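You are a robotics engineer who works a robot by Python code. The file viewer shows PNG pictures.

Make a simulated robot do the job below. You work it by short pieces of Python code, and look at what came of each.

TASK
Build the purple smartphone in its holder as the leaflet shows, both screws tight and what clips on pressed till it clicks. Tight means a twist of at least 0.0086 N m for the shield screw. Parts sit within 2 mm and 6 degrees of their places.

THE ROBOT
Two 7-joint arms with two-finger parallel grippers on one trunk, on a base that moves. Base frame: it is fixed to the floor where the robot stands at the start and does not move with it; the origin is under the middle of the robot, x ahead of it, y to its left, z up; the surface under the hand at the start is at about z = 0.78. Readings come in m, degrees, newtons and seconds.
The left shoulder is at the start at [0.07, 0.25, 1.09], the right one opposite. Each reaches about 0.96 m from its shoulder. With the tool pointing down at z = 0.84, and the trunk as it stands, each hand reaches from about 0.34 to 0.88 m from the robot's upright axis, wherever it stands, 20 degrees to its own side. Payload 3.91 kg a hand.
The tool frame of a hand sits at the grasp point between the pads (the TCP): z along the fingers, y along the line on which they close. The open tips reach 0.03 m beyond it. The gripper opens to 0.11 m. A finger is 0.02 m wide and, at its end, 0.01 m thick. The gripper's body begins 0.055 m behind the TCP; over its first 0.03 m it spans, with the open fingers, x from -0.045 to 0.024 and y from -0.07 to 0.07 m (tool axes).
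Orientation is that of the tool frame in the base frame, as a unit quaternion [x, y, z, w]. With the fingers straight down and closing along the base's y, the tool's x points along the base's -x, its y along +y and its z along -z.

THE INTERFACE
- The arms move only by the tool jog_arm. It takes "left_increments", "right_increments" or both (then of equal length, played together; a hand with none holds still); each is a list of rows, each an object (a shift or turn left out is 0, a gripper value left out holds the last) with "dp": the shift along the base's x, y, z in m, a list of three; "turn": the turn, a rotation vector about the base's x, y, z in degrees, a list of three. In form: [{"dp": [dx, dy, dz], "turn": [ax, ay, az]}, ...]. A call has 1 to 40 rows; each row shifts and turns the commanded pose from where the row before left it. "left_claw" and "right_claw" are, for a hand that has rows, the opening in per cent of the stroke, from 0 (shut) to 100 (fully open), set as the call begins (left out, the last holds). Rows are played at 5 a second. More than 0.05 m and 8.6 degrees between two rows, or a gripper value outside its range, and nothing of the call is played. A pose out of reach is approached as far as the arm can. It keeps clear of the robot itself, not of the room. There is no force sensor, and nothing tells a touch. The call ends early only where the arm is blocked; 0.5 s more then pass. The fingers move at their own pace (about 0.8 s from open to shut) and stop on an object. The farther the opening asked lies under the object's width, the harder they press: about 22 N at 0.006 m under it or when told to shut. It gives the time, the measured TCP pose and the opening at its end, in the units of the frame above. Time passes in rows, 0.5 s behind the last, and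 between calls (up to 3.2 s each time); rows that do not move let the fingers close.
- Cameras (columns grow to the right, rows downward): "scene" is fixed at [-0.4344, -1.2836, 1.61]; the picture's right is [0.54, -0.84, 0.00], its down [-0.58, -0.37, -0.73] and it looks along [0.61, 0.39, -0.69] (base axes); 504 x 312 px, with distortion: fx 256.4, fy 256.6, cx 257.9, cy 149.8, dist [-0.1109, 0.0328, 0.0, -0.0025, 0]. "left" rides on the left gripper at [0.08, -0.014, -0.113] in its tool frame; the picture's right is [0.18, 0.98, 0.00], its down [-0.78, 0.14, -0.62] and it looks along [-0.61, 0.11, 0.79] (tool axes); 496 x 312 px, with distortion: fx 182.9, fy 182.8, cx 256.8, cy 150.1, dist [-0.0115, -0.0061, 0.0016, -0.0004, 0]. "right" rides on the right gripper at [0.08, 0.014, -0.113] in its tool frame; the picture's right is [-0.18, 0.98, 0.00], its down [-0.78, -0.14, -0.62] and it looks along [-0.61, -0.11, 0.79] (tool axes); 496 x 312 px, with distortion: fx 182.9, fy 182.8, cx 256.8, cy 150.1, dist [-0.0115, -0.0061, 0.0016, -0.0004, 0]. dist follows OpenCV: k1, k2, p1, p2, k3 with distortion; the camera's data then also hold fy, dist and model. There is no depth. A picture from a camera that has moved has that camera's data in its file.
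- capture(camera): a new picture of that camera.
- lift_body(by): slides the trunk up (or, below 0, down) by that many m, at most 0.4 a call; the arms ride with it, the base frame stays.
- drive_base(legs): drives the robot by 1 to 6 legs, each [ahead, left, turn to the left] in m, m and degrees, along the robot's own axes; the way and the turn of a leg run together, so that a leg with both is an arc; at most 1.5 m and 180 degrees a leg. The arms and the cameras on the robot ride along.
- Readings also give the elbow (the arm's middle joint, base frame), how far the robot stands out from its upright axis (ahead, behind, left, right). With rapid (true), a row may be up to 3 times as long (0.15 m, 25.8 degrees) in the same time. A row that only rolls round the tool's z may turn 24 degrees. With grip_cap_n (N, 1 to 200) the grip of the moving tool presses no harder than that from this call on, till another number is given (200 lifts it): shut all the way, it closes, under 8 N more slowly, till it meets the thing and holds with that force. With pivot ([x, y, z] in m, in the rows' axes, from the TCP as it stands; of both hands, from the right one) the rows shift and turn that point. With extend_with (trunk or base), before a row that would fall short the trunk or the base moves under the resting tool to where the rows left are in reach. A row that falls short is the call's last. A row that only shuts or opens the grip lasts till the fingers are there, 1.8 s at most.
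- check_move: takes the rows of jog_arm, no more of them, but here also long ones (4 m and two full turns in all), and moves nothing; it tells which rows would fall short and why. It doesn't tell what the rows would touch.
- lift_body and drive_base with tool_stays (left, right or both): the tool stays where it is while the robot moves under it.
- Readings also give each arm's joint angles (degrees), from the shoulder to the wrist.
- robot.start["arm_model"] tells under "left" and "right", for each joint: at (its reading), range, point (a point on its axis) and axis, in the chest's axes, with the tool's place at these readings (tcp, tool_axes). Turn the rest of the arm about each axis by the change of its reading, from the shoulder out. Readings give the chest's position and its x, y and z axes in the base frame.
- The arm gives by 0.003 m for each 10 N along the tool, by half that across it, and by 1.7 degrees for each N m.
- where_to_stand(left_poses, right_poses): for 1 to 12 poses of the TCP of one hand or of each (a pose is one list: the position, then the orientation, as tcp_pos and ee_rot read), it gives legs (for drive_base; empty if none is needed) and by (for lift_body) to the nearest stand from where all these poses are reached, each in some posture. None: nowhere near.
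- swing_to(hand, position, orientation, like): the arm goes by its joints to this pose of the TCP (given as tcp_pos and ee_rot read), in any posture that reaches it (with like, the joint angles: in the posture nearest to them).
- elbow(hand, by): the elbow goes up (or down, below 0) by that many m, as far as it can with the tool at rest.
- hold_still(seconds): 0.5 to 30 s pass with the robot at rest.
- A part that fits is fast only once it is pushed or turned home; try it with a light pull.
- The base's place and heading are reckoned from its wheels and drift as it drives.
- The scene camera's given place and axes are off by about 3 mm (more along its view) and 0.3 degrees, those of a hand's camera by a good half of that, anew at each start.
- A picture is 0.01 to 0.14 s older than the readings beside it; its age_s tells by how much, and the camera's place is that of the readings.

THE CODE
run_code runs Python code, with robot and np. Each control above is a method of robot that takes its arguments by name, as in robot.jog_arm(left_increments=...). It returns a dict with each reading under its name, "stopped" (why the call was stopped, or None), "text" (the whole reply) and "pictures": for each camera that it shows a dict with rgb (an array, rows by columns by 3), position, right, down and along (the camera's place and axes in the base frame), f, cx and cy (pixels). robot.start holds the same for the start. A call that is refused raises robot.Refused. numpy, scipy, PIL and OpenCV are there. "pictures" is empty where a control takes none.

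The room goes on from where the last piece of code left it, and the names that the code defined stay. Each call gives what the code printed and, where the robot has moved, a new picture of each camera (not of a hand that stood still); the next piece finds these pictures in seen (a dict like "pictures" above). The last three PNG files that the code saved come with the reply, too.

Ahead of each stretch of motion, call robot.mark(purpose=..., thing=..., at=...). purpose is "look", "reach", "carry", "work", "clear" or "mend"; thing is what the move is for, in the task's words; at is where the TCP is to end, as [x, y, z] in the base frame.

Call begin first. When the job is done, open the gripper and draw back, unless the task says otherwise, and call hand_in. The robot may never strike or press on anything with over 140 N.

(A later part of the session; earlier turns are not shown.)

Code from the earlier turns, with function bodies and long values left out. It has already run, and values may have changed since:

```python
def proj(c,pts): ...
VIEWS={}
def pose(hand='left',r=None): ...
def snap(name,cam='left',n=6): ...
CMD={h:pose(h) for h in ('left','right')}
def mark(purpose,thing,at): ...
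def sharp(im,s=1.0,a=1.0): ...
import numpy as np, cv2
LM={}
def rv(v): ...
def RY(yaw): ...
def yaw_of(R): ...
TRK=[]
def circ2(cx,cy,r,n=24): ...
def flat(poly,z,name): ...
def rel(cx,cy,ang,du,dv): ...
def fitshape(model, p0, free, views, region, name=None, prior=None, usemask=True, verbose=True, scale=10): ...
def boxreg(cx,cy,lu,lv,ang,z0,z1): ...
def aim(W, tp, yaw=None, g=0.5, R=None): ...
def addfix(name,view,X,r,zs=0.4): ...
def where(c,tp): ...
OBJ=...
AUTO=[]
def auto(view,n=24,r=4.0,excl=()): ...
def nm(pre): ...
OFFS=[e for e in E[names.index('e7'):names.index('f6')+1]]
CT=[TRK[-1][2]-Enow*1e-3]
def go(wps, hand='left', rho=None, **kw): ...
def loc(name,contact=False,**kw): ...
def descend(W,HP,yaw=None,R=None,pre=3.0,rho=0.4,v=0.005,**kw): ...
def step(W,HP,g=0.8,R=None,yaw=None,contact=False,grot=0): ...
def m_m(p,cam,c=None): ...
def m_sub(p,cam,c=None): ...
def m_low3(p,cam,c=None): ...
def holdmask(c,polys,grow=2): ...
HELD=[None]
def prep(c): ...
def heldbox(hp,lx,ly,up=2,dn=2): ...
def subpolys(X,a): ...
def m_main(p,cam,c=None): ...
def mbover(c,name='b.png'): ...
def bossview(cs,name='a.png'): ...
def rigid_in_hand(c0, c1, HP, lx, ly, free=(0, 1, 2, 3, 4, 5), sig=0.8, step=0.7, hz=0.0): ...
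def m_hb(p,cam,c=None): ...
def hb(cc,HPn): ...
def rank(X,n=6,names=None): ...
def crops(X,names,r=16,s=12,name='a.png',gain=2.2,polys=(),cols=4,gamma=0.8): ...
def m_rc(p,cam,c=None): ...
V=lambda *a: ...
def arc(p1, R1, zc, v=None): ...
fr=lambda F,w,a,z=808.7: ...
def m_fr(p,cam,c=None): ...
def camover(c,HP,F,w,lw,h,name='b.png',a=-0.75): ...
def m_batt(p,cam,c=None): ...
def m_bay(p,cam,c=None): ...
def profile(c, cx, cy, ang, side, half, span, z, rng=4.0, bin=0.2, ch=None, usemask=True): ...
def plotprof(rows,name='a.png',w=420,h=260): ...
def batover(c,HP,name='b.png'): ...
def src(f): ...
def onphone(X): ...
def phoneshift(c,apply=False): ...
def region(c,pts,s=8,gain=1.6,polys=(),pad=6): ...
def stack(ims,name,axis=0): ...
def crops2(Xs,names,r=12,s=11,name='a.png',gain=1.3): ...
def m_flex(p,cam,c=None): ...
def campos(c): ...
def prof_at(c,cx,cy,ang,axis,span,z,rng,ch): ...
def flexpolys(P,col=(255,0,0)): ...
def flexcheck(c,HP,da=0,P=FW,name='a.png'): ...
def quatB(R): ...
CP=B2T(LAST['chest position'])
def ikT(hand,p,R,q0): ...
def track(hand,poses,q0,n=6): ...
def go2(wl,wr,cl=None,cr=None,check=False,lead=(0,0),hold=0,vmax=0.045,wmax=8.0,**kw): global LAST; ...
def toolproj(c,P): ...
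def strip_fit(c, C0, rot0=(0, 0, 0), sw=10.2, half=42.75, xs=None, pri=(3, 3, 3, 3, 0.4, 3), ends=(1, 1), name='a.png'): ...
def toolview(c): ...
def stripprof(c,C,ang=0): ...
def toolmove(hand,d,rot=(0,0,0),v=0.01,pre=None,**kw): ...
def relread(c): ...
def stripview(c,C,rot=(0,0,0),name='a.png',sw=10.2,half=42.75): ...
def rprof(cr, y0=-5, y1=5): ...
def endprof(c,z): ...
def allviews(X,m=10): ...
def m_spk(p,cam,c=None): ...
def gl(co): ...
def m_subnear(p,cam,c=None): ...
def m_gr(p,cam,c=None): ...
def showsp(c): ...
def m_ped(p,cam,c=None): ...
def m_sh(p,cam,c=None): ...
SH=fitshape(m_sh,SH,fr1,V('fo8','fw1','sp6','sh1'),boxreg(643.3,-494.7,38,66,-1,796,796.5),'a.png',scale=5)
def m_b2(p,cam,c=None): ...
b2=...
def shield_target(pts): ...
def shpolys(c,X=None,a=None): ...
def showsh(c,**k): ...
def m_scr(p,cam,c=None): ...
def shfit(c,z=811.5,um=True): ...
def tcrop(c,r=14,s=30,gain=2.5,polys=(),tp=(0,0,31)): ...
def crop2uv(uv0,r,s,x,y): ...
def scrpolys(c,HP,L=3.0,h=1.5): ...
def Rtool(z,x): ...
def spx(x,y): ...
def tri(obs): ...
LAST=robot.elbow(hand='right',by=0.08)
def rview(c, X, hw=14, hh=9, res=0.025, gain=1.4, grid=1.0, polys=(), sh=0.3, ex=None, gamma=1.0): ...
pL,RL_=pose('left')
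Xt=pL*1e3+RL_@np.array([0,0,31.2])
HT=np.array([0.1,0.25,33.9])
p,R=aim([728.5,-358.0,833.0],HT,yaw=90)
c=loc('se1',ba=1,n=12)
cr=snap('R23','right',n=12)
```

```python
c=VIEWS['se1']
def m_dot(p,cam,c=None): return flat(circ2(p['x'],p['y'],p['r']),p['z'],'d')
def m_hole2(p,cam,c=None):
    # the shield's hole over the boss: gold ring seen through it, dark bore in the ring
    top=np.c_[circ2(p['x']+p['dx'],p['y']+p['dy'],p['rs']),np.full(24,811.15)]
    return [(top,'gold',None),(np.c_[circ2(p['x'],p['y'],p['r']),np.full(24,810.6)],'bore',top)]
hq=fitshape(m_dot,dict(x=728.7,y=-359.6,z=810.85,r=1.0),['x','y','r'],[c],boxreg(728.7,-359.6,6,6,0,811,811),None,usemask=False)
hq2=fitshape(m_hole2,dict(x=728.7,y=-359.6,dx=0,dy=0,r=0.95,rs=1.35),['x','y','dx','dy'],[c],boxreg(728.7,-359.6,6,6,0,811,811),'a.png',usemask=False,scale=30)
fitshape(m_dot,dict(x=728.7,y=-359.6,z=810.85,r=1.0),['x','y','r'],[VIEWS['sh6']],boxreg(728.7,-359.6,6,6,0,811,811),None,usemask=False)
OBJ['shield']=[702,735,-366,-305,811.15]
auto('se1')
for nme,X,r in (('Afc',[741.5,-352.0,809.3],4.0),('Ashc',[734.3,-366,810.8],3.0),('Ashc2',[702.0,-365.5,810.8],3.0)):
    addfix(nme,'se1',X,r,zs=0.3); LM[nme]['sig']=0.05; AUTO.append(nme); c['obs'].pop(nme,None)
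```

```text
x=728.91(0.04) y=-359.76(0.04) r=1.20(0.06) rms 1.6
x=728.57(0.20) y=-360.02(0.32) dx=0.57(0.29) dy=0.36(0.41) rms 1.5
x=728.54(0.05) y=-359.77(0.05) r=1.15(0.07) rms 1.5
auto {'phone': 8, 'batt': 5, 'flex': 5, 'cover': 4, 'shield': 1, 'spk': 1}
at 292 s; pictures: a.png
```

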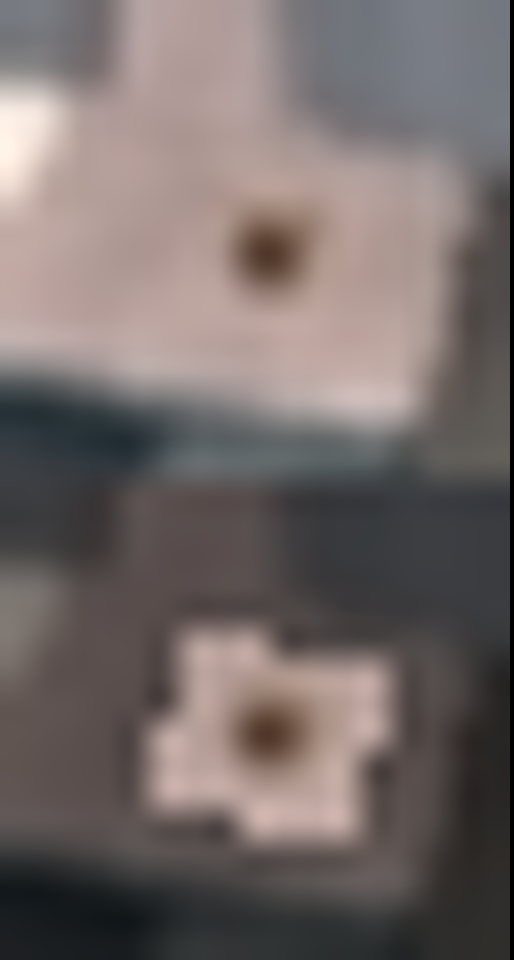

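```python
WH=np.array([728.85,-359.75,811.15])
c=descend(WH+[0,0,2.2],HT,yaw=90.1)
def rshow(name,X,names=(),**k):
    cr=snap(name,'right',n=12); stack([rview(VIEWS[n],X,**(dict(hw=12,hh=8,res=0.03,ex=[1,0,0])|k)) for n in list(names)+[name]],'b.png',axis=1); return cr
cr=rshow('R24',[728.5,-359.6,813],['R23'])
```

```text
pose [ 729.66 -359.32  847.92] sd [0.14 0.11 0.11] n 24 rms px 0.27 d_read [ 0.88 -1.23  0.52  0.01 -0.04 -0.04] bad [('ped1', [-0.7, -0.9]), ('Aflex5', [0.9, 0.2])]
  act-cmd [0.5  0.33 0.67] deg [0.01 0.03 0.02] yaw 90.15 tool z [-0.0023 -0.0002 -1.    ] TIP [ 729.59 -359.32  817.92]
  off-mean [0.3  0.32 0.53]
   -> point [ 729.33 -359.42  814.02] err [0.48 0.33 0.67] in tool [-0.33 -0.48 -0.68] gap 0.0043
at 294 s; pictures: scene, left, b.png
```

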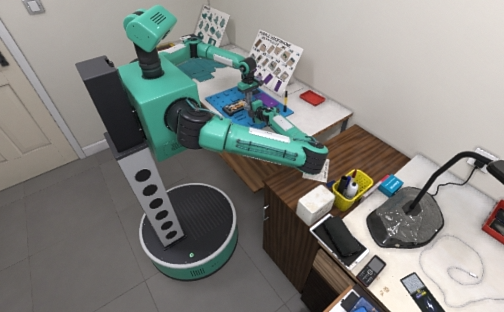

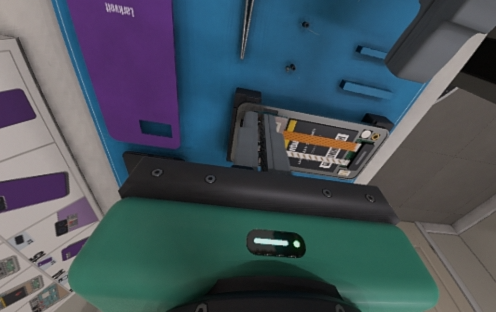

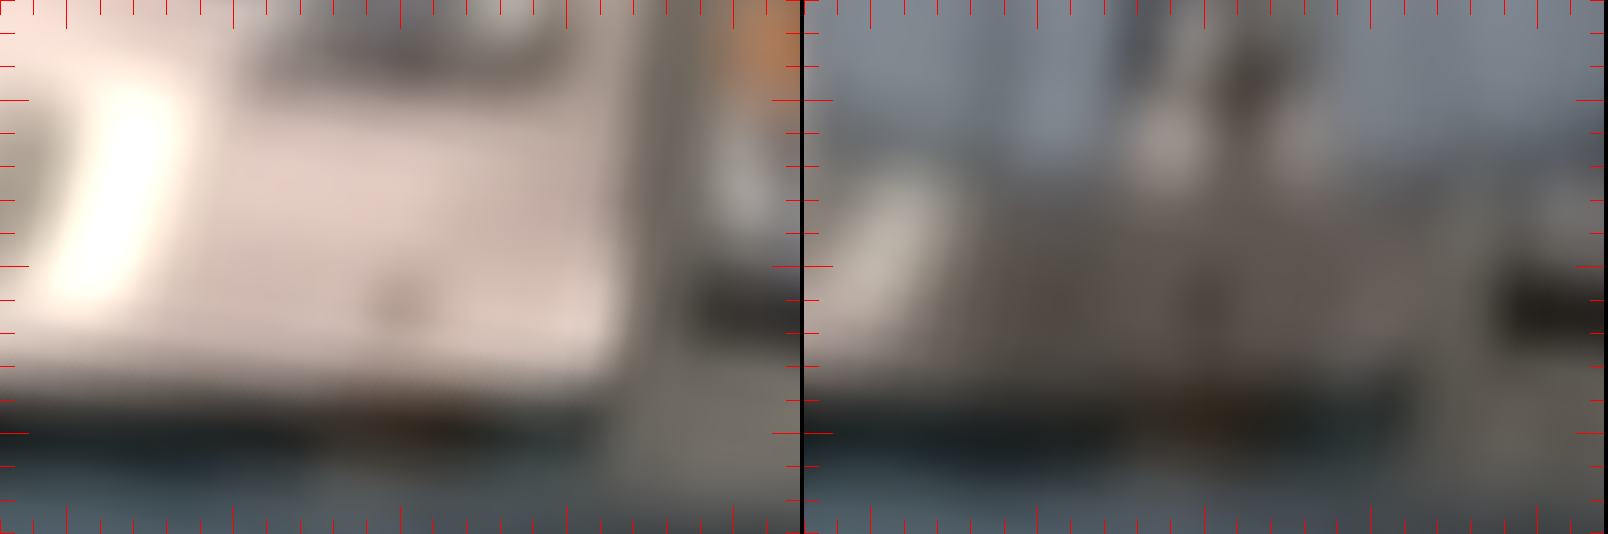

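```python
cN=c; cN_name=list(VIEWS)[-2]
HPc=np.array([0.1,0.25,28.8])
def hp(c): return scrpolys(c,HPc,L=3.6)+[(np.c_[circ2(*WH[:2],1.0),np.full(24,810.9)],(0,255,255))]
stack([np.hstack([tcrop(cc,r=12,s=32,gain=g,polys=hp(cc),tp=(0,0,40)),tcrop(cc,r=12,s=32,gain=g,tp=(0,0,40))]) for cc,g in ((VIEWS['se1'],1.7),(cN,2.6))],'a.png')
for cc in (VIEWS['se1'],cN):
    q=fitshape(m_sh,SH|dict(x=718.7,y=-336.0,z=811.15,ang=-1.1),['x','y','ang'],[cc],boxreg(718.5,-357,40,24,-1,811.15,811.15),None)
    print('hole by outline',rel(q['x'],q['y'],q['ang'],SH['h2u'],SH['h2v']))
```

```text
x=718.77(0.24) y=-335.79(0.11) ang=-0.12(0.51) rms 11.2
hole by outline [ 728.84026475 -359.74133068]
x=716.93(0.47) y=-334.52(0.23) ang=4.35(0.86) rms 12.6
hole by outline [ 728.83806444 -357.61637148]
at 294 s; pictures: a.png
```

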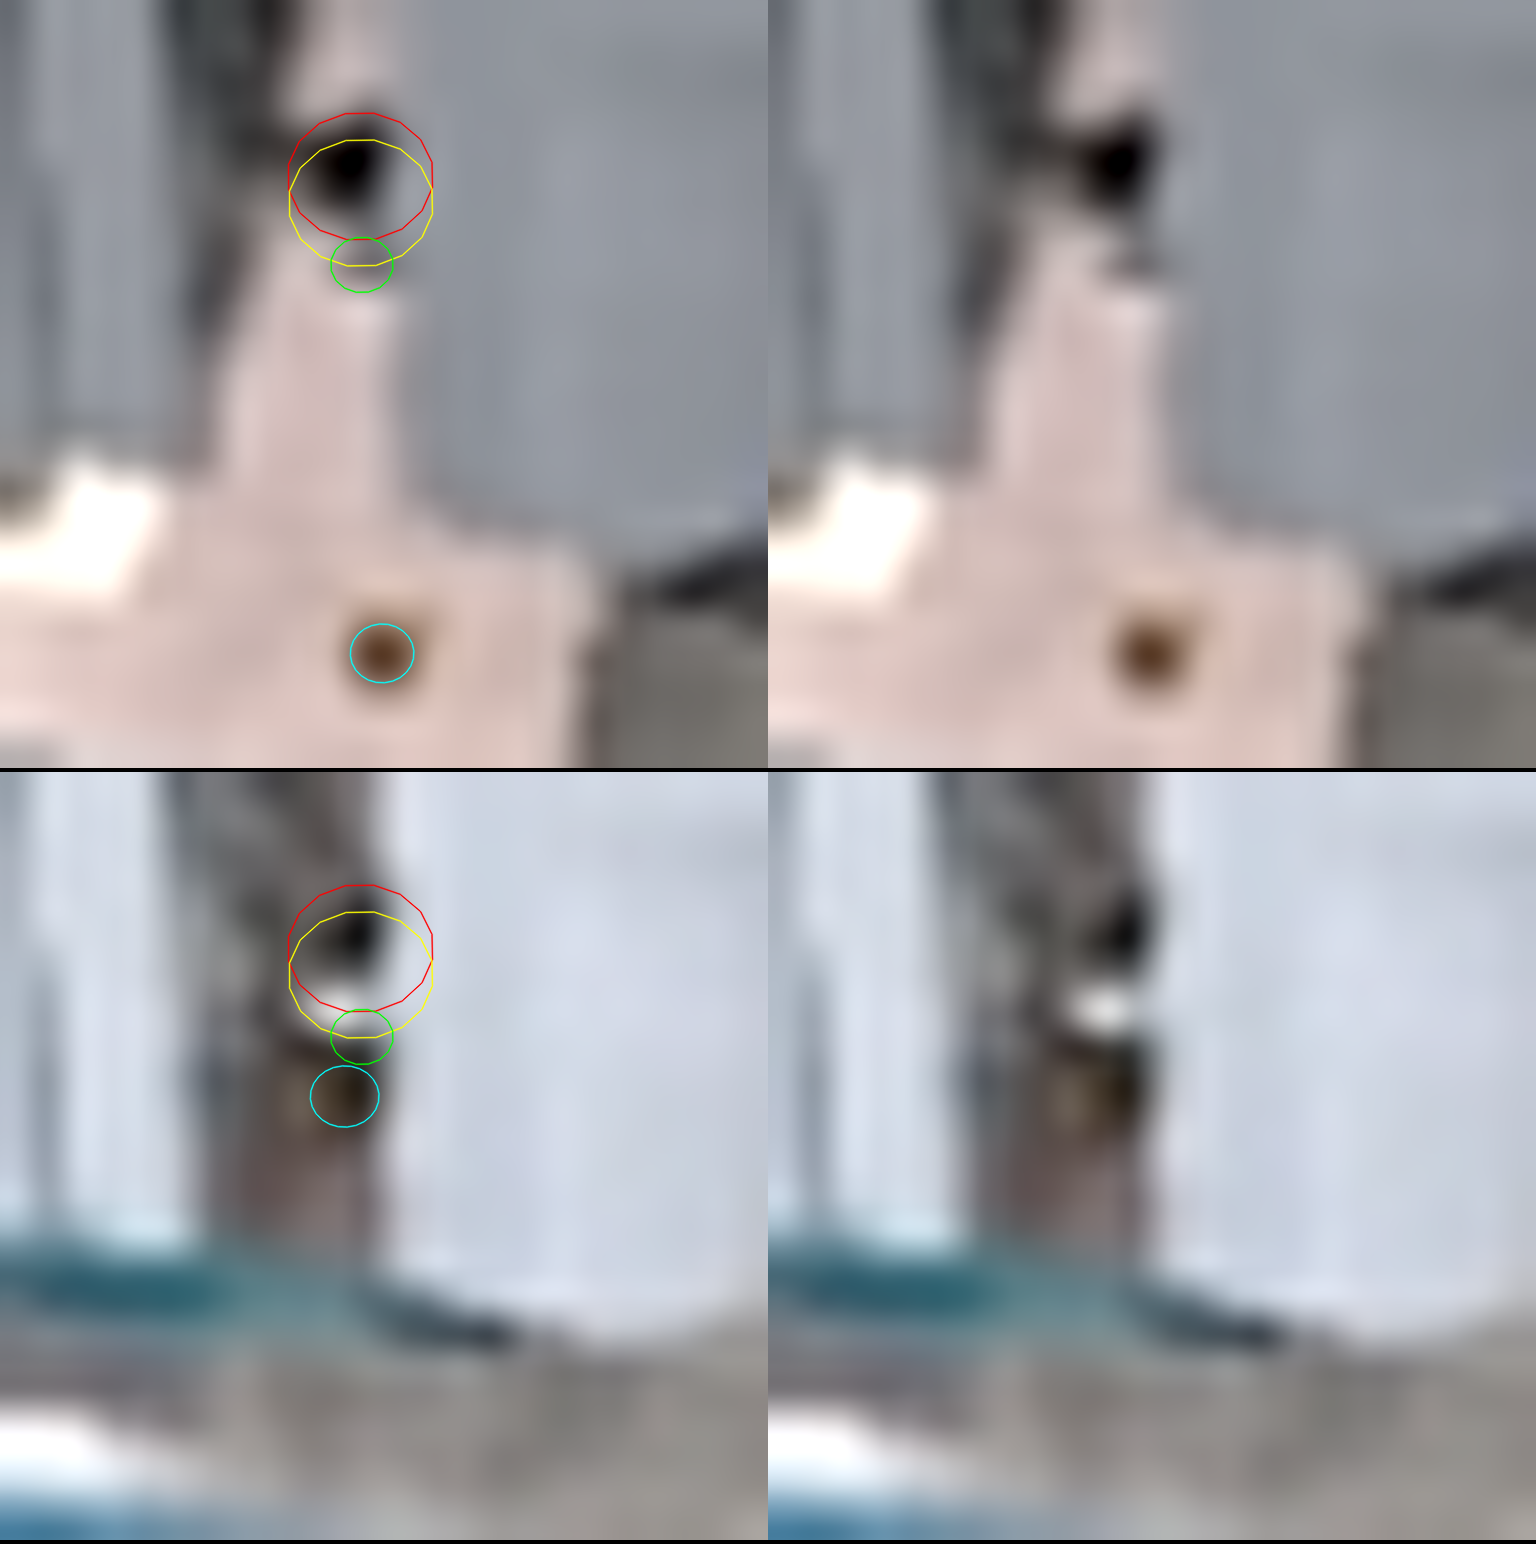

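```python
WH=np.array([728.72,-359.75,811.15])
auto(cN_name)
c=step(WH+[0,0,0.9],HT,g=0.7)
cr=rshow('R25',[728.5,-359.6,813],['R24'],gain=2.2)
stack([np.hstack([tcrop(c,r=12,s=32,gain=2.8,polys=hp(c),tp=(0,0,40)),tcrop(c,r=12,s=32,gain=2.8,tp=(0,0,40))])],'a.png')
```

```text
auto {'batt': 5, 'phone': 5, 'flex': 5, 'spk': 3, 'cover': 5, 'shield': 1}
pose [ 729.52 -360.21  846.05] sd [0.13 0.1  0.1 ] n 25 rms px 0.17 d_read [ 0.04  0.53 -0.09  0.    0.    0.01] bad [('Aflex2', [-0.7, 0.1])]
  act-cmd [ 0.29 -0.67  0.1 ] deg [-0.04  0.05  0.01] yaw 90.16 tool z [-0.0031 -0.0009 -1.    ] TIP [ 729.43 -360.24  816.05]
  off-mean [ 0.59 -0.34  0.63]
   -> point [ 729.16 -360.35  812.15] err [ 0.44 -0.6   0.1 ] gap 0.0043
at 295 s; pictures: scene, b.png, a.png
```

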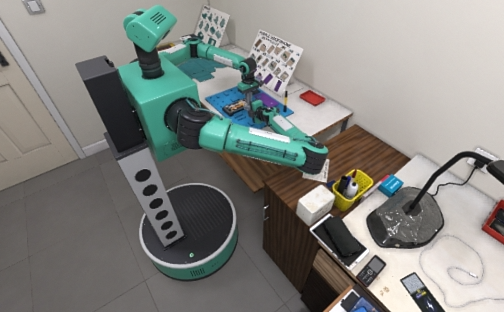

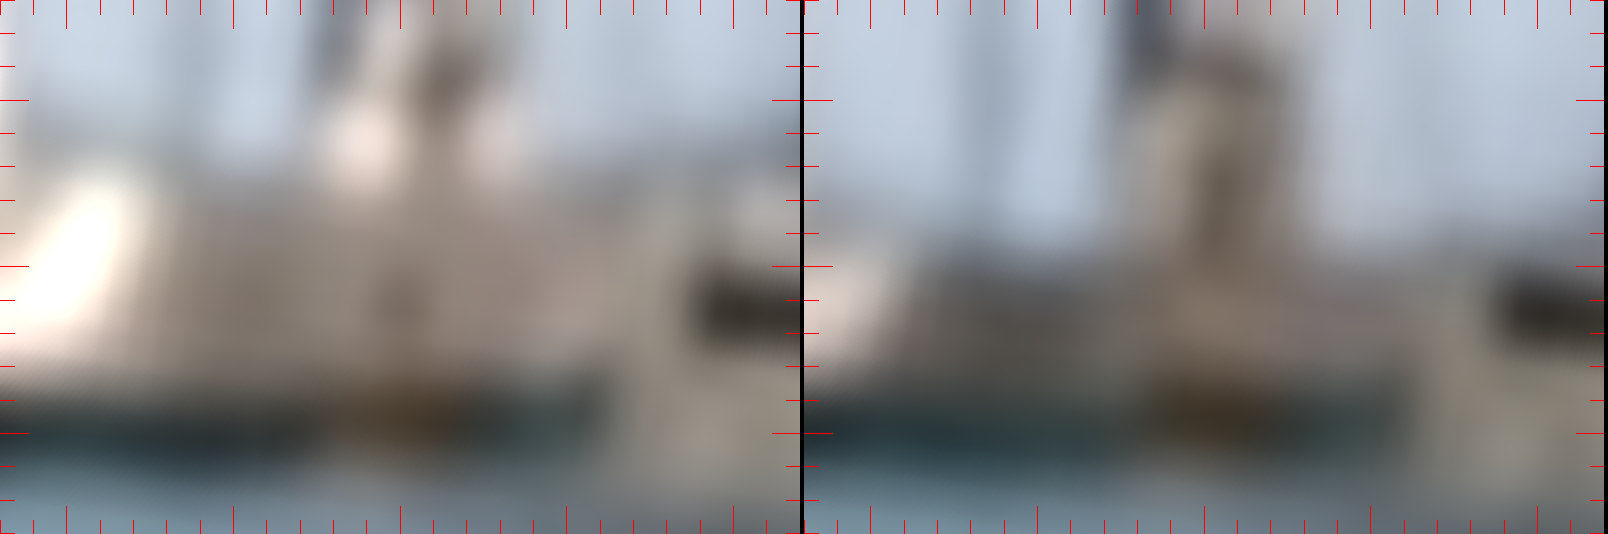

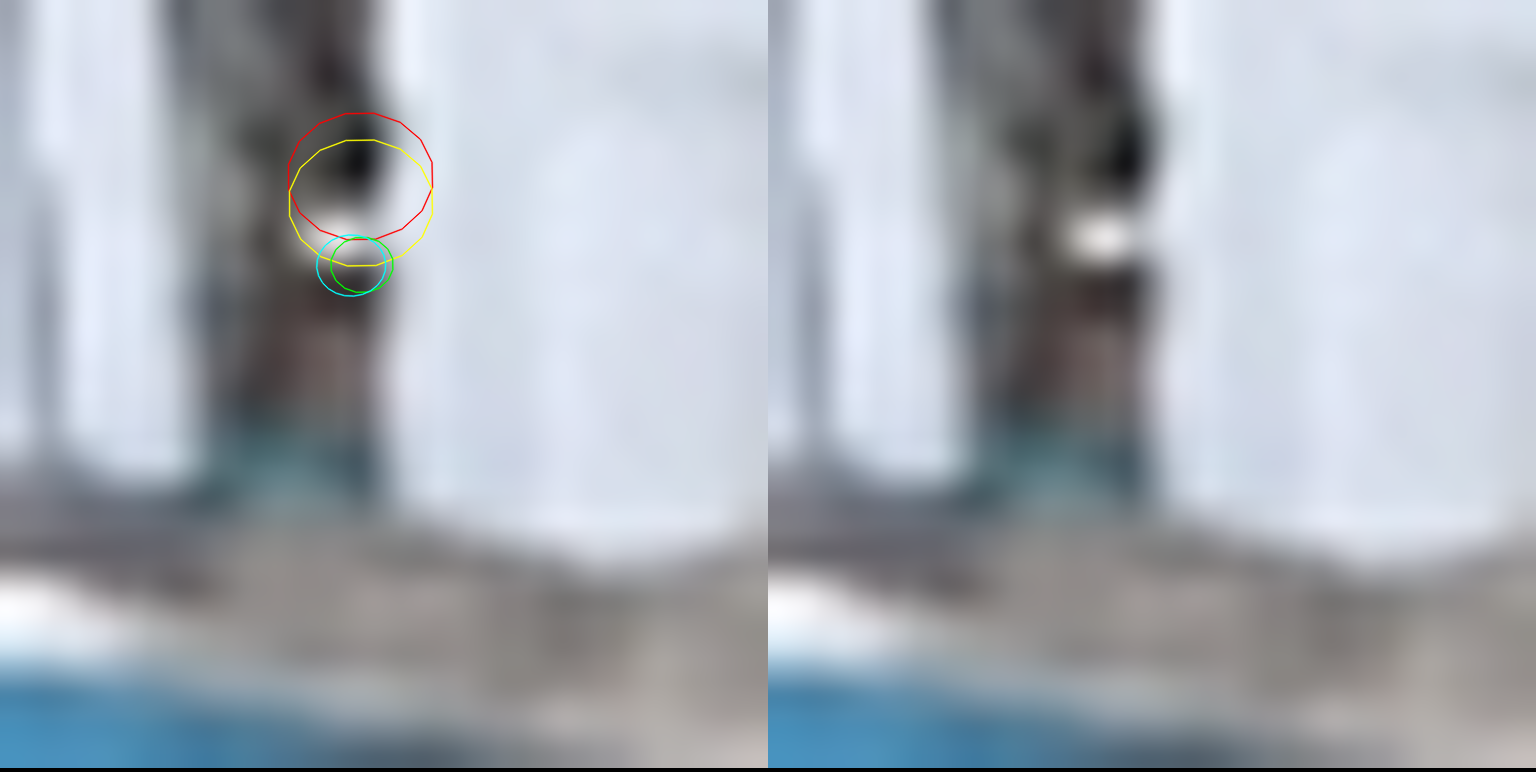

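```python
rows=[]
for (n0,c0_,p0_,R0_),(n1,c1_,p1_,R1_) in zip(TRK[:-1],TRK[1:]):
    a,b=VIEWS.get(n0),VIEWS.get(n1)
    if a is None or b is None or 'off' not in a or 'off' not in b or n0==n1: continue
    cmd=(c1_[0]-p0_)*1e3; err=(p1_-c1_[0])*1e3
    if np.linalg.norm(cmd)>9 or n0.startswith('press') or n1.startswith('press'): continue
    rows.append((n1,cmd,err,a['off'],b['off'],(a['p']-a['tcp'])*1e3,(b['p']-b['tcp'])*1e3,round(yaw_of(R1_)),b['q']-a['q']))
for r in rows: print('%-7s y%3d cmd'%(r[0],r[7]),np.array2string(r[1],precision=2,suppress_small=True,floatmode='fixed'),'err',np.array2string(r[2],precision=2,floatmode='fixed',suppress_small=True),'off0',np.array2string(r[3],precision=1,floatmode='fixed',suppress_small=True),'dr0',np.array2string(r[5],precision=1,floatmode='fixed',suppress_small=True),'dr1',np.array2string(r[6],precision=1,floatmode='fixed',suppress_small=True))
```

```text
[-0.17 -0.30 -0.03] off0 [ 1.1  0.3 -0.3] dr0 [0.0 1.5 0.1] dr1 [1.4 0.6 0.1]
s_42    y 89 cmd [0.01 0.21 0.00] err [-0.09 -0.24 -0.03] off0 [ 0.9  0.0 -0.3] dr0 [1.4 0.6 0.1] dr1 [1.5 0.6 0.1]
s_43    y 89 cmd [0.07 0.23 0.00] err [-0.10 -0.22 -0.04] off0 [ 0.8 -0.2 -0.3] dr0 [1.5 0.6 0.1] dr1 [1.4 0.6 0.1]
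s_44    y 89 cmd [0.09 0.22 0.00] err [-0.10 -0.24 -0.02] off0 [ 0.7 -0.5 -0.4] dr0 [1.4 0.6 0.1] dr1 [1.5 0.6 0.0]
rel_45  y 89 cmd [0.00 0.00 0.00] err [-0.25 -0.16 -0.01] off0 [ 0.6 -0.7 -0.4] dr0 [1.5 0.6 0.0] dr1 [1.5 0.5 0.0]
rc2     y -5 cmd [0.00 0.00 0.00] err [ 0.39 -0.09  0.28] off0 [-0.6  0.7 -0.6] dr0 [1.4 0.1 0.6] dr1 [1.4 0.2 0.7]
s_49    y -1 cmd [-1.30 -0.63 -1.00] err [-0.78 -0.18 -0.40] off0 [2.0 0.6 0.2] dr0 [-0.5  1.2  0.2] dr1 [ 0.8 -0.3 -0.1]
s_50    y -1 cmd [0.46 0.06 0.00] err [-0.46 -0.06 -0.03] off0 [ 1.2  0.4 -0.3] dr0 [ 0.8 -0.3 -0.1] dr1 [ 0.8 -0.3 -0.1]
s_51    y -1 cmd [0.46 0.06 0.00] err [-0.43 -0.05  0.01] off0 [ 0.7  0.2 -0.4] dr0 [ 0.8 -0.3 -0.1] dr1 [ 0.7 -0.2 -0.1]
s_52    y -1 cmd [ 0.10  0.00 -1.30] err [ 0.03 -0.15  0.10] off0 [ 0.2  0.2 -0.4] dr0 [ 0.7 -0.2 -0.1] dr1 [-0.8 -1.0  1.3]
s_53    y -1 cmd [ 0.00  0.00 -1.30] err [ 0.34  0.09 -0.02] off0 [ 0.2  0.1 -0.1] dr0 [-0.8 -1.0  1.3] dr1 [-0.2  0.4  0.6]
rc4     y -1 cmd [0.00 0.00 8.00] err [-0.96  0.49 -0.85] off0 [ 0.5  0.2 -0.1] dr0 [-0.2  0.4  0.6] dr1 [0.2 0.3 1.0]
rs2     y 70 cmd [-0.31 -0.84 -0.15] err [ 0.09 -0.08 -0.46] off0 [ 0.5  0.8 -0.1] dr0 [0.2 0.6 0.9] dr1 [ 0.4  0.0 -0.4]
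s_57    y 89 cmd [-0.04  0.02 -2.66] err [ 0.25 -0.24  0.68] off0 [ 0.6  0.1 -0.4] dr0 [-0.3 -0.1  0.7] dr1 [-0.4  0.3  0.2]
s_58    y 89 cmd [-0.10  0.10 -0.90] err [ 0.17 -0.19  0.06] off0 [ 0.8 -0.2  0.4] dr0 [-0.4  0.3  0.2] dr1 [ 1.1 -0.3 -0.5]
rs4     y 89 cmd [ 0.00 -1.00  8.00] err [ 0.30 -0.13  0.00] off0 [ 0.9 -0.4  0.5] dr0 [ 1.1 -0.3 -0.5] dr1 [1.5 1.1 0.5]
bt2     y 89 cmd [0.00 0.00 0.00] err [ 0.18 -0.01  0.26] off0 [ 0.5 -0.3 -0.4] dr0 [ 0.8 -1.4 -0.0] dr1 [ 1.1 -1.7  0.4]
s_62    y 89 cmd [-0.31 -0.50 -0.72] err [-0.10 -0.36 -0.12] off0 [0.5 1.4 1.1] dr0 [-0.1 -0.5 -0.5] dr1 [ 0.3  0.8 -0.3]
s_63    y 89 cmd [ 0.06  0.23 -2.68] err [-0.20  0.26 -0.27] off0 [0.4 1.0 1.0] dr0 [ 0.3  0.8 -0.3] dr1 [-0.1  0.3  0.3]
bt4     y 89 cmd [0.00 0.00 6.50] err [-0.72 -0.32 -0.02] off0 [0.2 1.1 0.7] dr0 [-0.1  0.3  0.3] dr1 [-0.9  0.1  0.3]
fw2     y -1 cmd [0.00 0.00 0.00] err [ 0.12 -0.03  0.64] off0 [-2.4 -0.4  0.5] dr0 [-0.5 -0.7 -0.3] dr1 [-1.0 -0.3  0.1]
d_66    y -1 cmd [ 1.21 -0.71 -6.34] err [-0.78  0.25 -0.59] off0 [-1.9  0.7 -1.8] dr0 [-0.3  0.7 -0.6] dr1 [-1.3 -0.1  0.6]
s_67    y -1 cmd [ 0.81 -0.31 -0.86] err [0.55 0.22 0.50] off0 [-1.7  0.7 -1.5] dr0 [-1.3 -0.1  0.6] dr1 [-0.6  1.1  0.9]
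s_68    y -1 cmd [-0.50 -0.15 -0.55] err [0.01 0.42 0.26] off0 [-1.0  0.9 -1.0] dr0 [-0.6  1.1  0.9] dr1 [-0.6  1.1  1.0]
s_69    y -1 cmd [ 0.00 -0.60  0.00] err [-0.51 -0.19  0.16] off0 [-1.0  1.3 -0.7] dr0 [-0.6  1.1  1.0] dr1 [-0.5  1.2  1.4]
fw4     y -1 cmd [0.00 0.00 6.00] err [ 1.07 -1.23  0.04] off0 [-1.5  1.1 -0.6] dr0 [-0.5  1.2  1.4] dr1 [0.4 0.6 0.7]
s_72    y -1 cmd [ 0.11 -0.14 -4.81] err [-0.14  0.05  0.37] off0 [-0.3  0.2  1.1] dr0 [-0.3 -0.0  1.2] dr1 [-0.5  1.1  0.5]
fw6     y -1 cmd [ 0.00  0.00 -0.40] err [-0.02 -0.13  0.31] off0 [-0.3  0.1  1.2] dr0 [-0.5  1.1  0.5] dr1 [-0.6  1.3  0.4]
fw7     y -1 cmd [0.00 0.00 2.40] err [-0.17 -0.05 -2.40] off0 [-0.3 -0.0  1.5] dr0 [-0.6  1.3  0.4] dr1 [-0.2  1.1  0.3]
fw8     y -1 cmd [0.00 0.00 1.20] err [0.61 0.55 0.53] off0 [-0.5 -0.1 -0.9] dr0 [-0.2  1.1  0.3] dr1 [-0.2  0.2  0.4]
d_73    y -1 cmd [-0.05  1.46 -8.66] err [ 1.08  0.49 -0.36] off0 [-0.7 -1.3 -0.8] dr0 [-0.1  0.6  0.7] dr1 [ 0.5  1.0 -0.1]
s_74    y -1 cmd [-1.10 -0.55 -0.70] err [-0.30  0.27 -0.02] off0 [ 0.5 -0.3 -0.8] dr0 [ 0.5  1.0 -0.1] dr1 [-0.7 -1.0 -0.1]
fo2     y -1 cmd [0.00 0.00 6.00] err [ 0.06 -0.52 -1.42] off0 [ 0.1 -0.1 -0.8] dr0 [-0.7 -1.0 -0.1] dr1 [-1.0 -0.8  0.5]
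fo5     y -1 cmd [ 0.00 -1.40 -2.57] err [ 0.20 -1.05  0.65] off0 [-0.9  1.4 -1.1] dr0 [0.5 0.8 0.6] dr1 [-0.3  0.6 -0.6]
fo6     y -1 cmd [ 0.00  0.00 -0.30] err [-0.47  0.21  0.07] off0 [-0.3  0.3 -0.5] dr0 [-0.3  0.6 -0.6] dr1 [-0.1  0.6 -0.7]
fo7     y -1 cmd [0.00 0.00 3.60] err [-0.31 -0.79 -0.64] off0 [-0.8  0.5 -0.4] dr0 [-0.1  0.6 -0.7] dr1 [-0.4  0.2 -1.3]
fo8     y -1 cmd [ 0.00  1.23 -4.70] err [0.89 0.02 1.03] off0 [-1.1 -0.3 -1.0] dr0 [-0.4  0.2 -1.3] dr1 [0.8 1.3 0.0]
fo9     y -1 cmd [ 0.00  0.00 -0.20] err [0.27 0.54 0.31] off0 [-0.2 -0.3 -0.0] dr0 [0.8 1.3 0.0] dr1 [0.7 1.3 0.1]
fo10    y -1 cmd [0.00 0.00 3.60] err [ 0.34  0.01 -0.45] off0 [0.1 0.2 0.3] dr0 [0.7 1.3 0.1] dr1 [-0.7  0.5 -0.0]
d_77    y  0 cmd [ 0.43 -0.23 -7.88] err [ 1.69 -0.16 -1.41] off0 [-0.4  0.6 -0.9] dr0 [ 0.4 -0.6 -0.0] dr1 [ 0.6 -0.1 -0.8]
s_78    y  0 cmd [-1.17  0.14  1.41] err [-1.00 -0.50  0.48] off0 [ 1.6 -0.0 -1.7] dr0 [ 0.6 -0.1 -0.8] dr1 [ 0.5 -0.5  0.3]
sp2     y  0 cmd [0.00 0.00 0.00] err [-0.21  0.64  0.58] off0 [ 0.6 -0.4 -0.9] dr0 [ 0.5 -0.5  0.3] dr1 [ 0.5 -0.4  0.6]
d_79    y -1 cmd [ 2.48 -3.56 -7.04] err [-1.25  0.40  0.90] off0 [-2.5  2.4  1.5] dr0 [-0.4  0.2 -0.2] dr1 [-0.7  0.9 -0.6]
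s_80    y -1 cmd [ 0.99 -0.43 -3.20] err [ 0.92 -0.67 -0.61] off0 [-1.8  1.0  1.5] dr0 [-0.7  0.9 -0.6] dr1 [-1.4  1.3 -0.6]
s_81    y -1 cmd [-0.58  0.16 -1.59] err [0.31 0.03 0.25] off0 [-0.9  0.2  0.9] dr0 [-1.4  1.3 -0.6] dr1 [-0.2 -0.9  0.7]
sp5     y -1 cmd [0.00 0.00 6.50] err [ 0.07 -0.92 -1.58] off0 [-0.6  0.3  1.1] dr0 [-0.2 -0.9  0.7] dr1 [-1.0  0.6  0.1]
s_84    y -1 cmd [-0.39  0.96 -0.13] err [-0.42  0.30  0.85] off0 [ 1.0 -1.4 -0.5] dr0 [ 0.3 -0.4 -0.9] dr1 [ 0.4 -0.3 -1.2]
sp7     y -1 cmd [0.00 0.00 0.00] err [-0.50 -0.21  0.17] off0 [ 0.5 -1.1  0.4] dr0 [ 0.4 -0.3 -1.2] dr1 [-0.9 -0.2 -0.7]
sp8     y -1 cmd [0.00 0.00 3.60] err [ 0.91  0.38 -0.65] off0 [ 1.1 -0.4  0.3] dr0 [-0.9 -0.2 -0.7] dr1 [-0.2 -0.6 -0.3]
d_85    y -1 cmd [-0.56 -0.18 -3.98] err [ 0.48 -0.26  0.26] off0 [ 1.2 -2.1  0.2] dr0 [-0.2 -0.6 -0.3] dr1 [-0.7 -0.1 -0.8]
sp7     y -1 cmd [0.00 0.00 0.00] err [-0.03  0.31  0.17] off0 [ 1.3 -1.0  0.2] dr0 [-0.7 -0.1 -0.8] dr1 [-0.9 -0.2 -0.7]
sp8     y -1 cmd [0.00 0.00 3.60] err [ 0.09 -1.80  0.04] off0 [ 1.1 -0.4  0.3] dr0 [-0.9 -0.2 -0.7] dr1 [-0.2 -0.6 -0.3]
sh2     y -1 cmd [0.00 0.00 0.00] err [ 0.03  0.54 -0.16] off0 [-0.1 -1.1 -0.5] dr0 [-0.8  0.3  0.4] dr1 [-0.8  0.6  0.1]
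s_87    y -1 cmd [-0.25 -0.76 -2.52] err [-0.22 -0.33  0.26] off0 [1.1 0.4 0.2] dr0 [ 0.2 -0.2  1.0] dr1 [-0.9  0.9  1.1]
s_88    y -1 cmd [ 0.08  0.13 -2.41] err [-0.64  0.26  0.28] off0 [0.7 0.1 0.3] dr0 [-0.9  0.9  1.1] dr1 [0.5 0.6 0.2]
s_89    y -1 cmd [ 0.60 -0.13 -0.15] err [ 0.56  0.20 -0.42] off0 [-0.0  0.3  0.6] dr0 [0.5 0.6 0.2] dr1 [-0.1 -0.6  0.1]
s_90    y -1 cmd [-0.38 -0.26  0.15] err [-0.42 -0.31  0.14] off0 [0.5 0.5 0.1] dr0 [-0.1 -0.6  0.1] dr1 [-0.5  0.6 -0.4]
sh6     y -1 cmd [0.00 0.00 8.00] err [ 0.40 -0.32 -0.26] off0 [-0.1  0.2  0.2] dr0 [-0.5  0.6 -0.4] dr1 [0.8 1.2 0.3]
s_93    y -1 cmd [0.10 0.70 0.00] err [-0.11 -0.36  0.07] off0 [-0.4 -0.1  1.1] dr0 [-0.5  0.1  0.0] dr1 [-0.6  0.1  0.1]
d_94    y -1 cmd [-0.10 -0.80 -6.29] err [ 0.52  0.17 -0.57] off0 [-0.1  0.5 -1.2] dr0 [ 0.6  0.1 -0.2] dr1 [-0.1 -0.6  0.2]
sc2     y -1 cmd [0.00 0.00 0.00] err [-0.59 -2.16  1.34] off0 [ 0.5  0.4 -1.0] dr0 [-0.1 -0.6  0.2] dr1 [-0.8 -0.7 -0.4]
sc4     y -1 cmd [0.00 0.00 0.00] err [ 0.27 -0.37  0.20] off0 [ 0.8  0.4 -1.2] dr0 [ 1.4 -0.3 -0.6] dr1 [ 1.5 -0.3 -0.7]
d_95    y -1 cmd [-0.54  2.27 -6.87] err [-1.20 -1.02 -0.71] off0 [ 0.3 -2.1  0.2] dr0 [-0.6  0.5 -0.4] dr1 [ 0.7 -0.3 -1.1]
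s_96    y -1 cmd [0.88 0.73 0.51] err [-0.01  0.29 -0.50] off0 [-1.1 -1.6 -0.7] dr0 [ 0.7 -0.3 -1.1] dr1 [ 0.3 -1.2  0.2]
sd2     y -1 cmd [0.00 0.00 0.00] err [0.36 0.27 0.10] off0 [-0.9 -1.2 -0.9] dr0 [ 0.3 -1.2  0.2] dr1 [ 0.4 -1.0  0.1]
s_98    y 90 cmd [-0.43 -0.23 -1.97] err [ 0.29 -0.67  0.10] off0 [0.3 0.3 0.5] dr0 [ 0.6 -0.9  0.9] dr1 [ 0.1  0.6 -0.4]
at 295 s; pictures: none, as the robot has not moved
```

```python
c=step(WH+[0,0,0.6],HT,g=0.85)
```

```text
pose [ 729.44 -358.5   845.43] sd [0.13 0.1  0.12] n 24 rms px 0.10 d_read [-0.08  0.29 -0.06  0.   -0.02 -0.  ] bad []
  act-cmd [ 0.3   1.2  -0.22] deg [ 0.   -0.    0.03] yaw 90.19 tool z [-0.0031 -0.0009 -1.    ] TIP [ 729.35 -358.53  815.43]
  off-mean [0.79 0.93 0.3 ]
   -> point [ 729.09 -358.64  811.53] err [ 0.37  1.11 -0.22] gap 0.0043
at 296 s; pictures: scene
```

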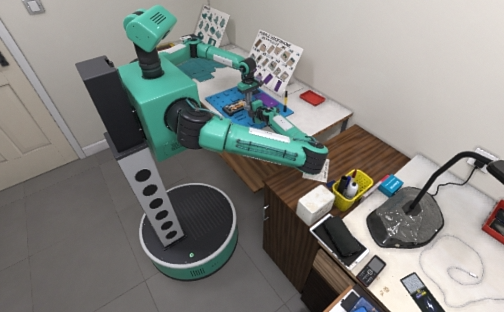

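```python
def centre(W,HP,h=0.65,tol=0.35,n=4,g=0.75,k=0.2,c=None):
    for i in range(n):
        if c is not None:
            e=where(c,HP)-W
            if np.hypot(*e[:2])<tol and e[2]<h+0.6: return c,True
        p0,R0=CMD['left']; e=np.array(W)+[0,0,h]-(p0*1e3+R0@HP); d=e*[g,g,0.8]
        if c is not None: d=d+k*np.clip(c['off'],-1.5,1.5)
        go([(p0+d*1e-3,None,0.003)],quiet=True); c=prep_quiet(nm('s')); print('cmd',d.round(2),'-> err',(where(c,HP)-W).round(2),'off',c['off'].round(1),'gap',c['gap'])
    e=where(c,HP)-W
    return c,np.hypot(*e[:2])<tol
import io,contextlib
def prep_quiet(name,**k):
    with contextlib.redirect_stdout(io.StringIO()): return loc(name,n=4,**k)
c,ok=centre(WH,HT,c=c); print(ok)
```

```text
cmd [-0.12 -0.65  0.28] -> err [-0.68  0.06  0.32] off [-0.2  0.5 -0.2] gap 0.0043
cmd [0.46 0.06 0.23] -> err [-0.46 -1.    0.39] off [-0.3 -0.6 -0.3] gap 0.0043
cmd [0.29 0.63 0.14] -> err [-0.27 -0.76  0.53] off [-0.2 -1.  -0.2] gap 0.0043
cmd [0.15 0.37 0.05] -> err [-0.24 -0.72  0.59] off [-0.3 -1.2 -0.2] gap 0.0043
False
at 297 s; pictures: scene
```

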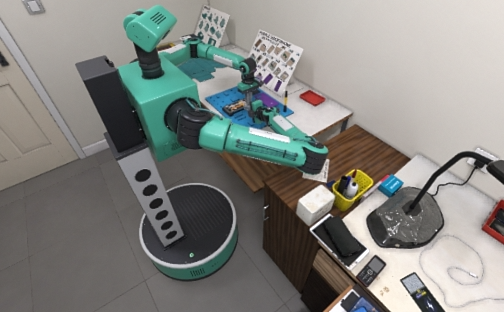

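```python
def creep(d,W,HP,v=0.1):
    p0,R0=CMD['left']; go([(p0+np.array(d)*1e-3,None,v*1e-3)],quiet=True); c=prep_quiet(nm('s')); print('cmd',np.round(d,2),'-> err',(where(c,HP)-W).round(2),'off',c['off'].round(1),'gap',c['gap'],'q',c['q']); return c
c=creep([0.2,0.65,0],WH,HT,v=0.12)
```

```text
cmd [0.2  0.65 0.  ] -> err [0.68 1.19 0.89] off [0.5 0.2 0.1] gap 0.0043 q [ 84.4  32.8 -90.9 105.7 -95.6  87.4 -17. ]
at 299 s; pictures: scene
```

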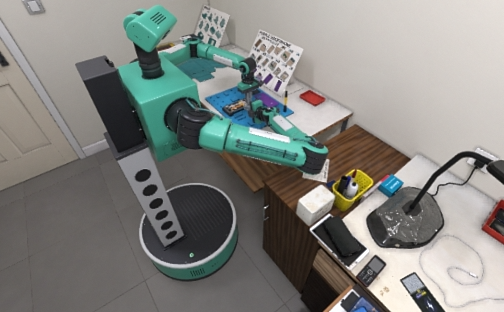

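```python
print(LAST['trunk travel left (down, up)'],LAST['chest position'])
def lottery(W,HP,c,h=1.0,tol=0.35,n=6,rho=0.35,hist=None):
    H=hist if hist is not None else []
    for i in range(n+1):
        e=where(c,HP)-W
        if (np.hypot(*e[:2])<tol and e[2]>0.1) or i==n: break
        o=(c['p']-CT[0])*1e3; H.append(o); m=np.mean(H[-8:]+[np.median(OFFS[-14:],0)]*2,0)
        d=[0,0,h]-e+(1-rho)*(o-m)
        p0,R0=CMD['left']; go([(p0+d*1e-3,None,0.003)],quiet=True); c=prep_quiet(nm('s')); print('cmd',d.round(2),'-> err',(where(c,HP)-W).round(2),'off',((c['p']-CT[0])*1e3-m).round(2),'gap',c['gap'])
    return c,np.hypot(*e[:2])<tol
HIST=[np.array(o) for o in OFFS[-8:-1]]
c,ok=lottery(WH,HT,c,hist=HIST,n=4); print(ok)
```

```text
[-0.525, 0.415] [0.019, -0.4982, 1.0892]
cmd [-0.57 -1.1   0.13] -> err [-0.12  0.53  1.15] off [-0.04  0.55  0.16] gap 0.0043
cmd [ 0.11 -0.18 -0.03] -> err [-0.2   0.45  1.2 ] off [-0.2   0.63  0.26] gap 0.0043
cmd [ 0.11 -0.1  -0.02] -> err [-0.18  0.44  1.2 ] off [-0.22  0.62  0.3 ] gap 0.0043
cmd [ 0.11 -0.01 -0.02] -> err [0.62 0.3  1.2 ] off [0.59 0.6  0.3 ] gap 0.0043
False
at 300 s; pictures: scene
```

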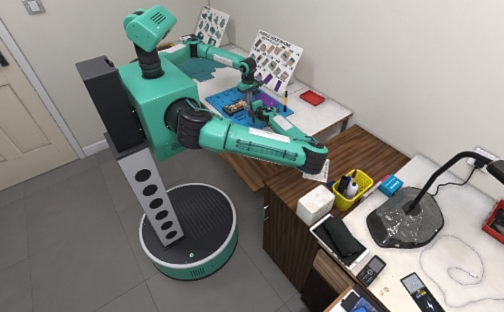

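```python
WC=np.array([0,0,-190.0])
def wristmove(d,HP,dz=0.0,rows=1):
    # move tool point HP sideways by d (mm) by tilting about the wrist centre
    p0,R0=CMD['left']; w=p0*1e3+R0@WC; L=R0@(np.array(HP,float)-WC); d=np.r_[d[:2],0.0] if len(d)==2 else np.array(d,float)
    r_=np.degrees(np.cross(L,d)/(L@L)); R1=rv(r_)@R0; p1=(w-R1@WC)*1e-3+[0,0,dz*1e-3]
    go([(p1,R1)],quiet=True,hold=rows-1)
def fine(W,HP,c,tol=0.2,n=3,g=1.0,**k):
    for i in range(n):
        e=(where(c,HP)-W)[:2]
        if np.hypot(*e)<tol: break
        wristmove(-e*g,HP); c=prep_quiet(nm('s'),**k); print('wrist',(-e*g).round(2),'-> err',(where(c,HP)-W).round(2),'gap',c['gap'],'q',c['q'])
    return c
c=fine(WH,HT,c,n=2)
```

```text
wrist [-0.62 -0.3 ] -> err [ 0.21 -0.17  1.37] gap 0.0043 q [ 84.5  32.6 -90.9 105.8 -95.5  87.5 -16.7]
wrist [-0.21  0.17] -> err [-0.07 -0.36  1.49] gap 0.0043 q [ 84.5  32.6 -90.8 105.8 -95.5  87.5 -16.7]
at 301 s; pictures: scene
```

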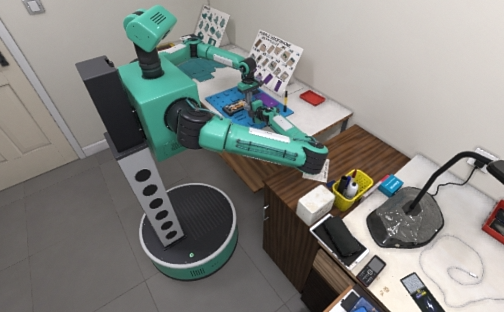

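```python
c=fine(WH,HT,c,n=2,tol=0.22,g=0.8)
```

```text
wrist [0.06 0.29] -> err [-0.38  0.54  0.65] gap 0.0043 q [ 84.4  32.8 -90.9 105.9 -95.6  87.4 -16.8]
wrist [ 0.31 -0.43] -> err [-0.04 -0.26  1.76] gap 0.0043 q [ 84.5  32.6 -90.8 105.8 -95.5  87.5 -16.7]
at 302 s; pictures: scene
```

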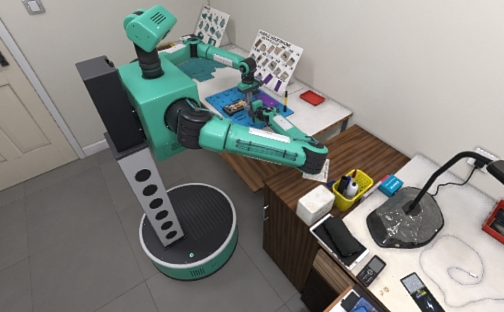

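```python
def trunk(by,W=None,HP=None,look=True,**k):
    global LAST,CP
    LAST=robot.lift_body(by=by*1e-3); d=np.array([0,0,by*1e-3])
    CT[0]=CT[0]+d; CP=CP+d
    for h in ('left','right'): CMD[h]=(CMD[h][0]+d,CMD[h][1])
    if LAST['stopped']: print('STOPPED',LAST['stopped'])
    if not look: return
    c=prep_quiet(nm('t'),**k); print('t=%.1f trunk'%LAST['clock'],by,'-> err',None if W is None else (where(c,HP)-W).round(2),'off',c['off'].round(1),'gap',c['gap'],'q',c['q'],LAST['chest position']); return c
c=trunk(-1.3,WH,HT)
```

```text
t=302.8 trunk -1.3 -> err [0.14 0.15 0.59] off [0.3 0.2 0.8] gap 0.0043 q [ 84.4  32.7 -90.9 105.8 -95.6  87.4 -16.8] [0.0191, -0.4982, 1.0892]
at 303 s; pictures: scene
```

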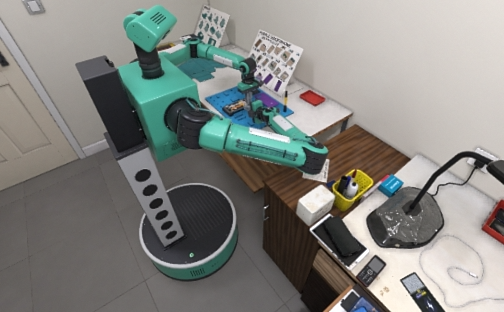

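```python
print(LAST['text'])
cr=rshow('R26',[728.5,-359.6,813],['R25'],gain=2.2)
print(cr['position']*1e3, VIEWS['R25']['position']*1e3)
```

```text
clock: 302.8
left_tcp_pos: [0.5621, -0.587, 0.8443]
left_ee_rot: [-0.575, 0.818, 0.001, -0.001]
left_finger_gap: 0.0043
left_joint angles: [84.4, 32.7, -90.9, 105.8, -95.6, 87.4, -16.8]
left_elbow: [0.5603, -0.2156, 1.0547]
right_tcp_pos: [0.4614, -0.6522, 0.8599]
right_ee_rot: [0.782, -0.14, 0.106, -0.598]
right_finger_gap: 0.0
right_joint angles: [71.8, 45.2, -97.0, 116.1, -35.3, 15.7, 10.8]
right_elbow: [0.1696, -1.1058, 0.993]
trunk travel left (down, up): [-0.524, 0.416]
robot x, y, heading: [0.0161, -0.4976, -19.6]
stands out: [0.601, 0.29, 0.515, 0.592]
chest position: [0.0191, -0.4982, 1.0892]
chest axes: [[0.9407, -0.3391, -0.004], [0.3391, 0.9407, 0.0003], [0.0037, -0.0016, 1.0]]
[ 736.41058909 -569.26353676  875.2       ] [ 736.60716439 -569.51124253  876.9       ]
at 303 s; pictures: b.png
```

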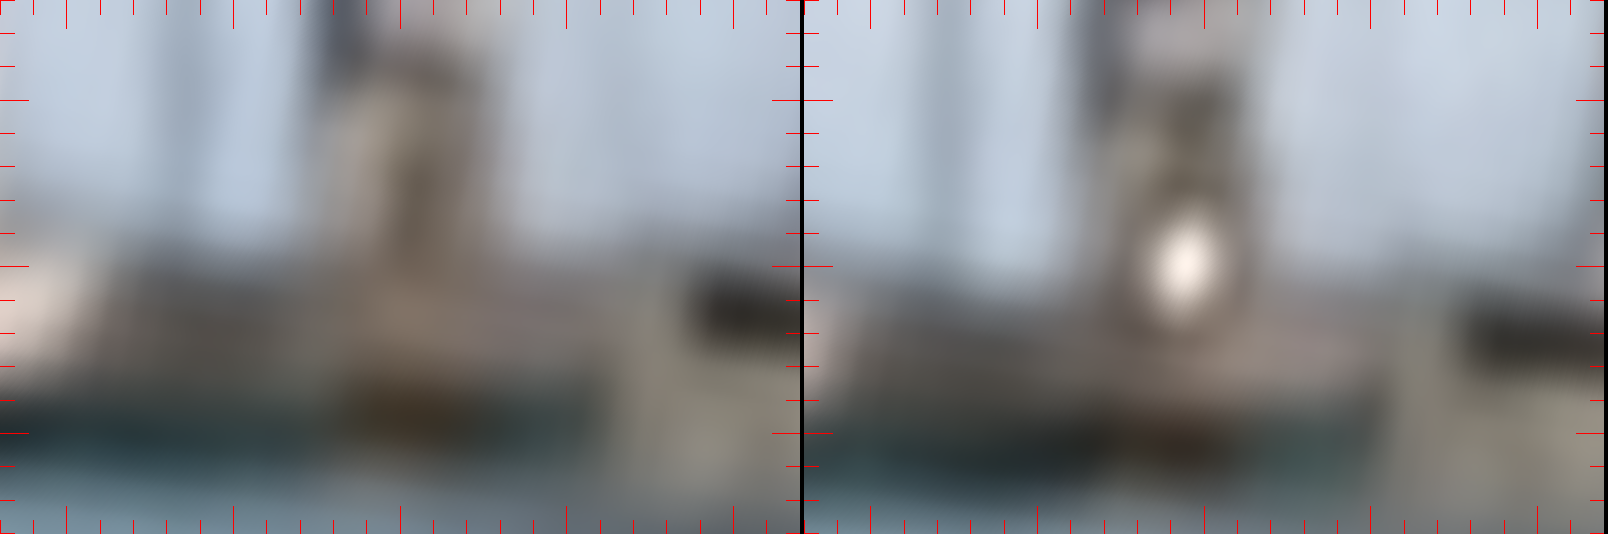

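```python
p0,R0=CMD['left']
go([(p0+[0,0,-0.0018],None)],quiet=True)
c=loc(nm('s'),contact=True); print(where(c,HT)-WH,c['gap'])
cr=rshow('R27',[728.5,-359.6,813],['R26'],gain=2.2)
stack([np.hstack([tcrop(cc,r=12,s=32,gain=2.8,polys=scrpolys(cc,HPc,L=3.6),tp=(0,0,40)) for cc in (cN,c)])],'a.png')
```

```text
pose [ 729.18 -360.32  843.68] sd [0.14 0.1  0.11] n 23 rms px 0.14 d_read [ 0.13 -0.66  0.52 -0.04 -0.05 -0.01] bad []
  act-cmd [-0.02 -0.87 -0.16] deg [-0.02  0.12  0.  ] yaw 90.18 tool z [-0.0045 -0.0014 -1.    ] TIP [ 729.04 -360.37  813.68]
  off-mean [ 0.27 -0.63  0.61]
[ 0.05458263 -0.72324436 -1.36779969] 0.0043
at 303 s; pictures: scene, b.png, a.png
```

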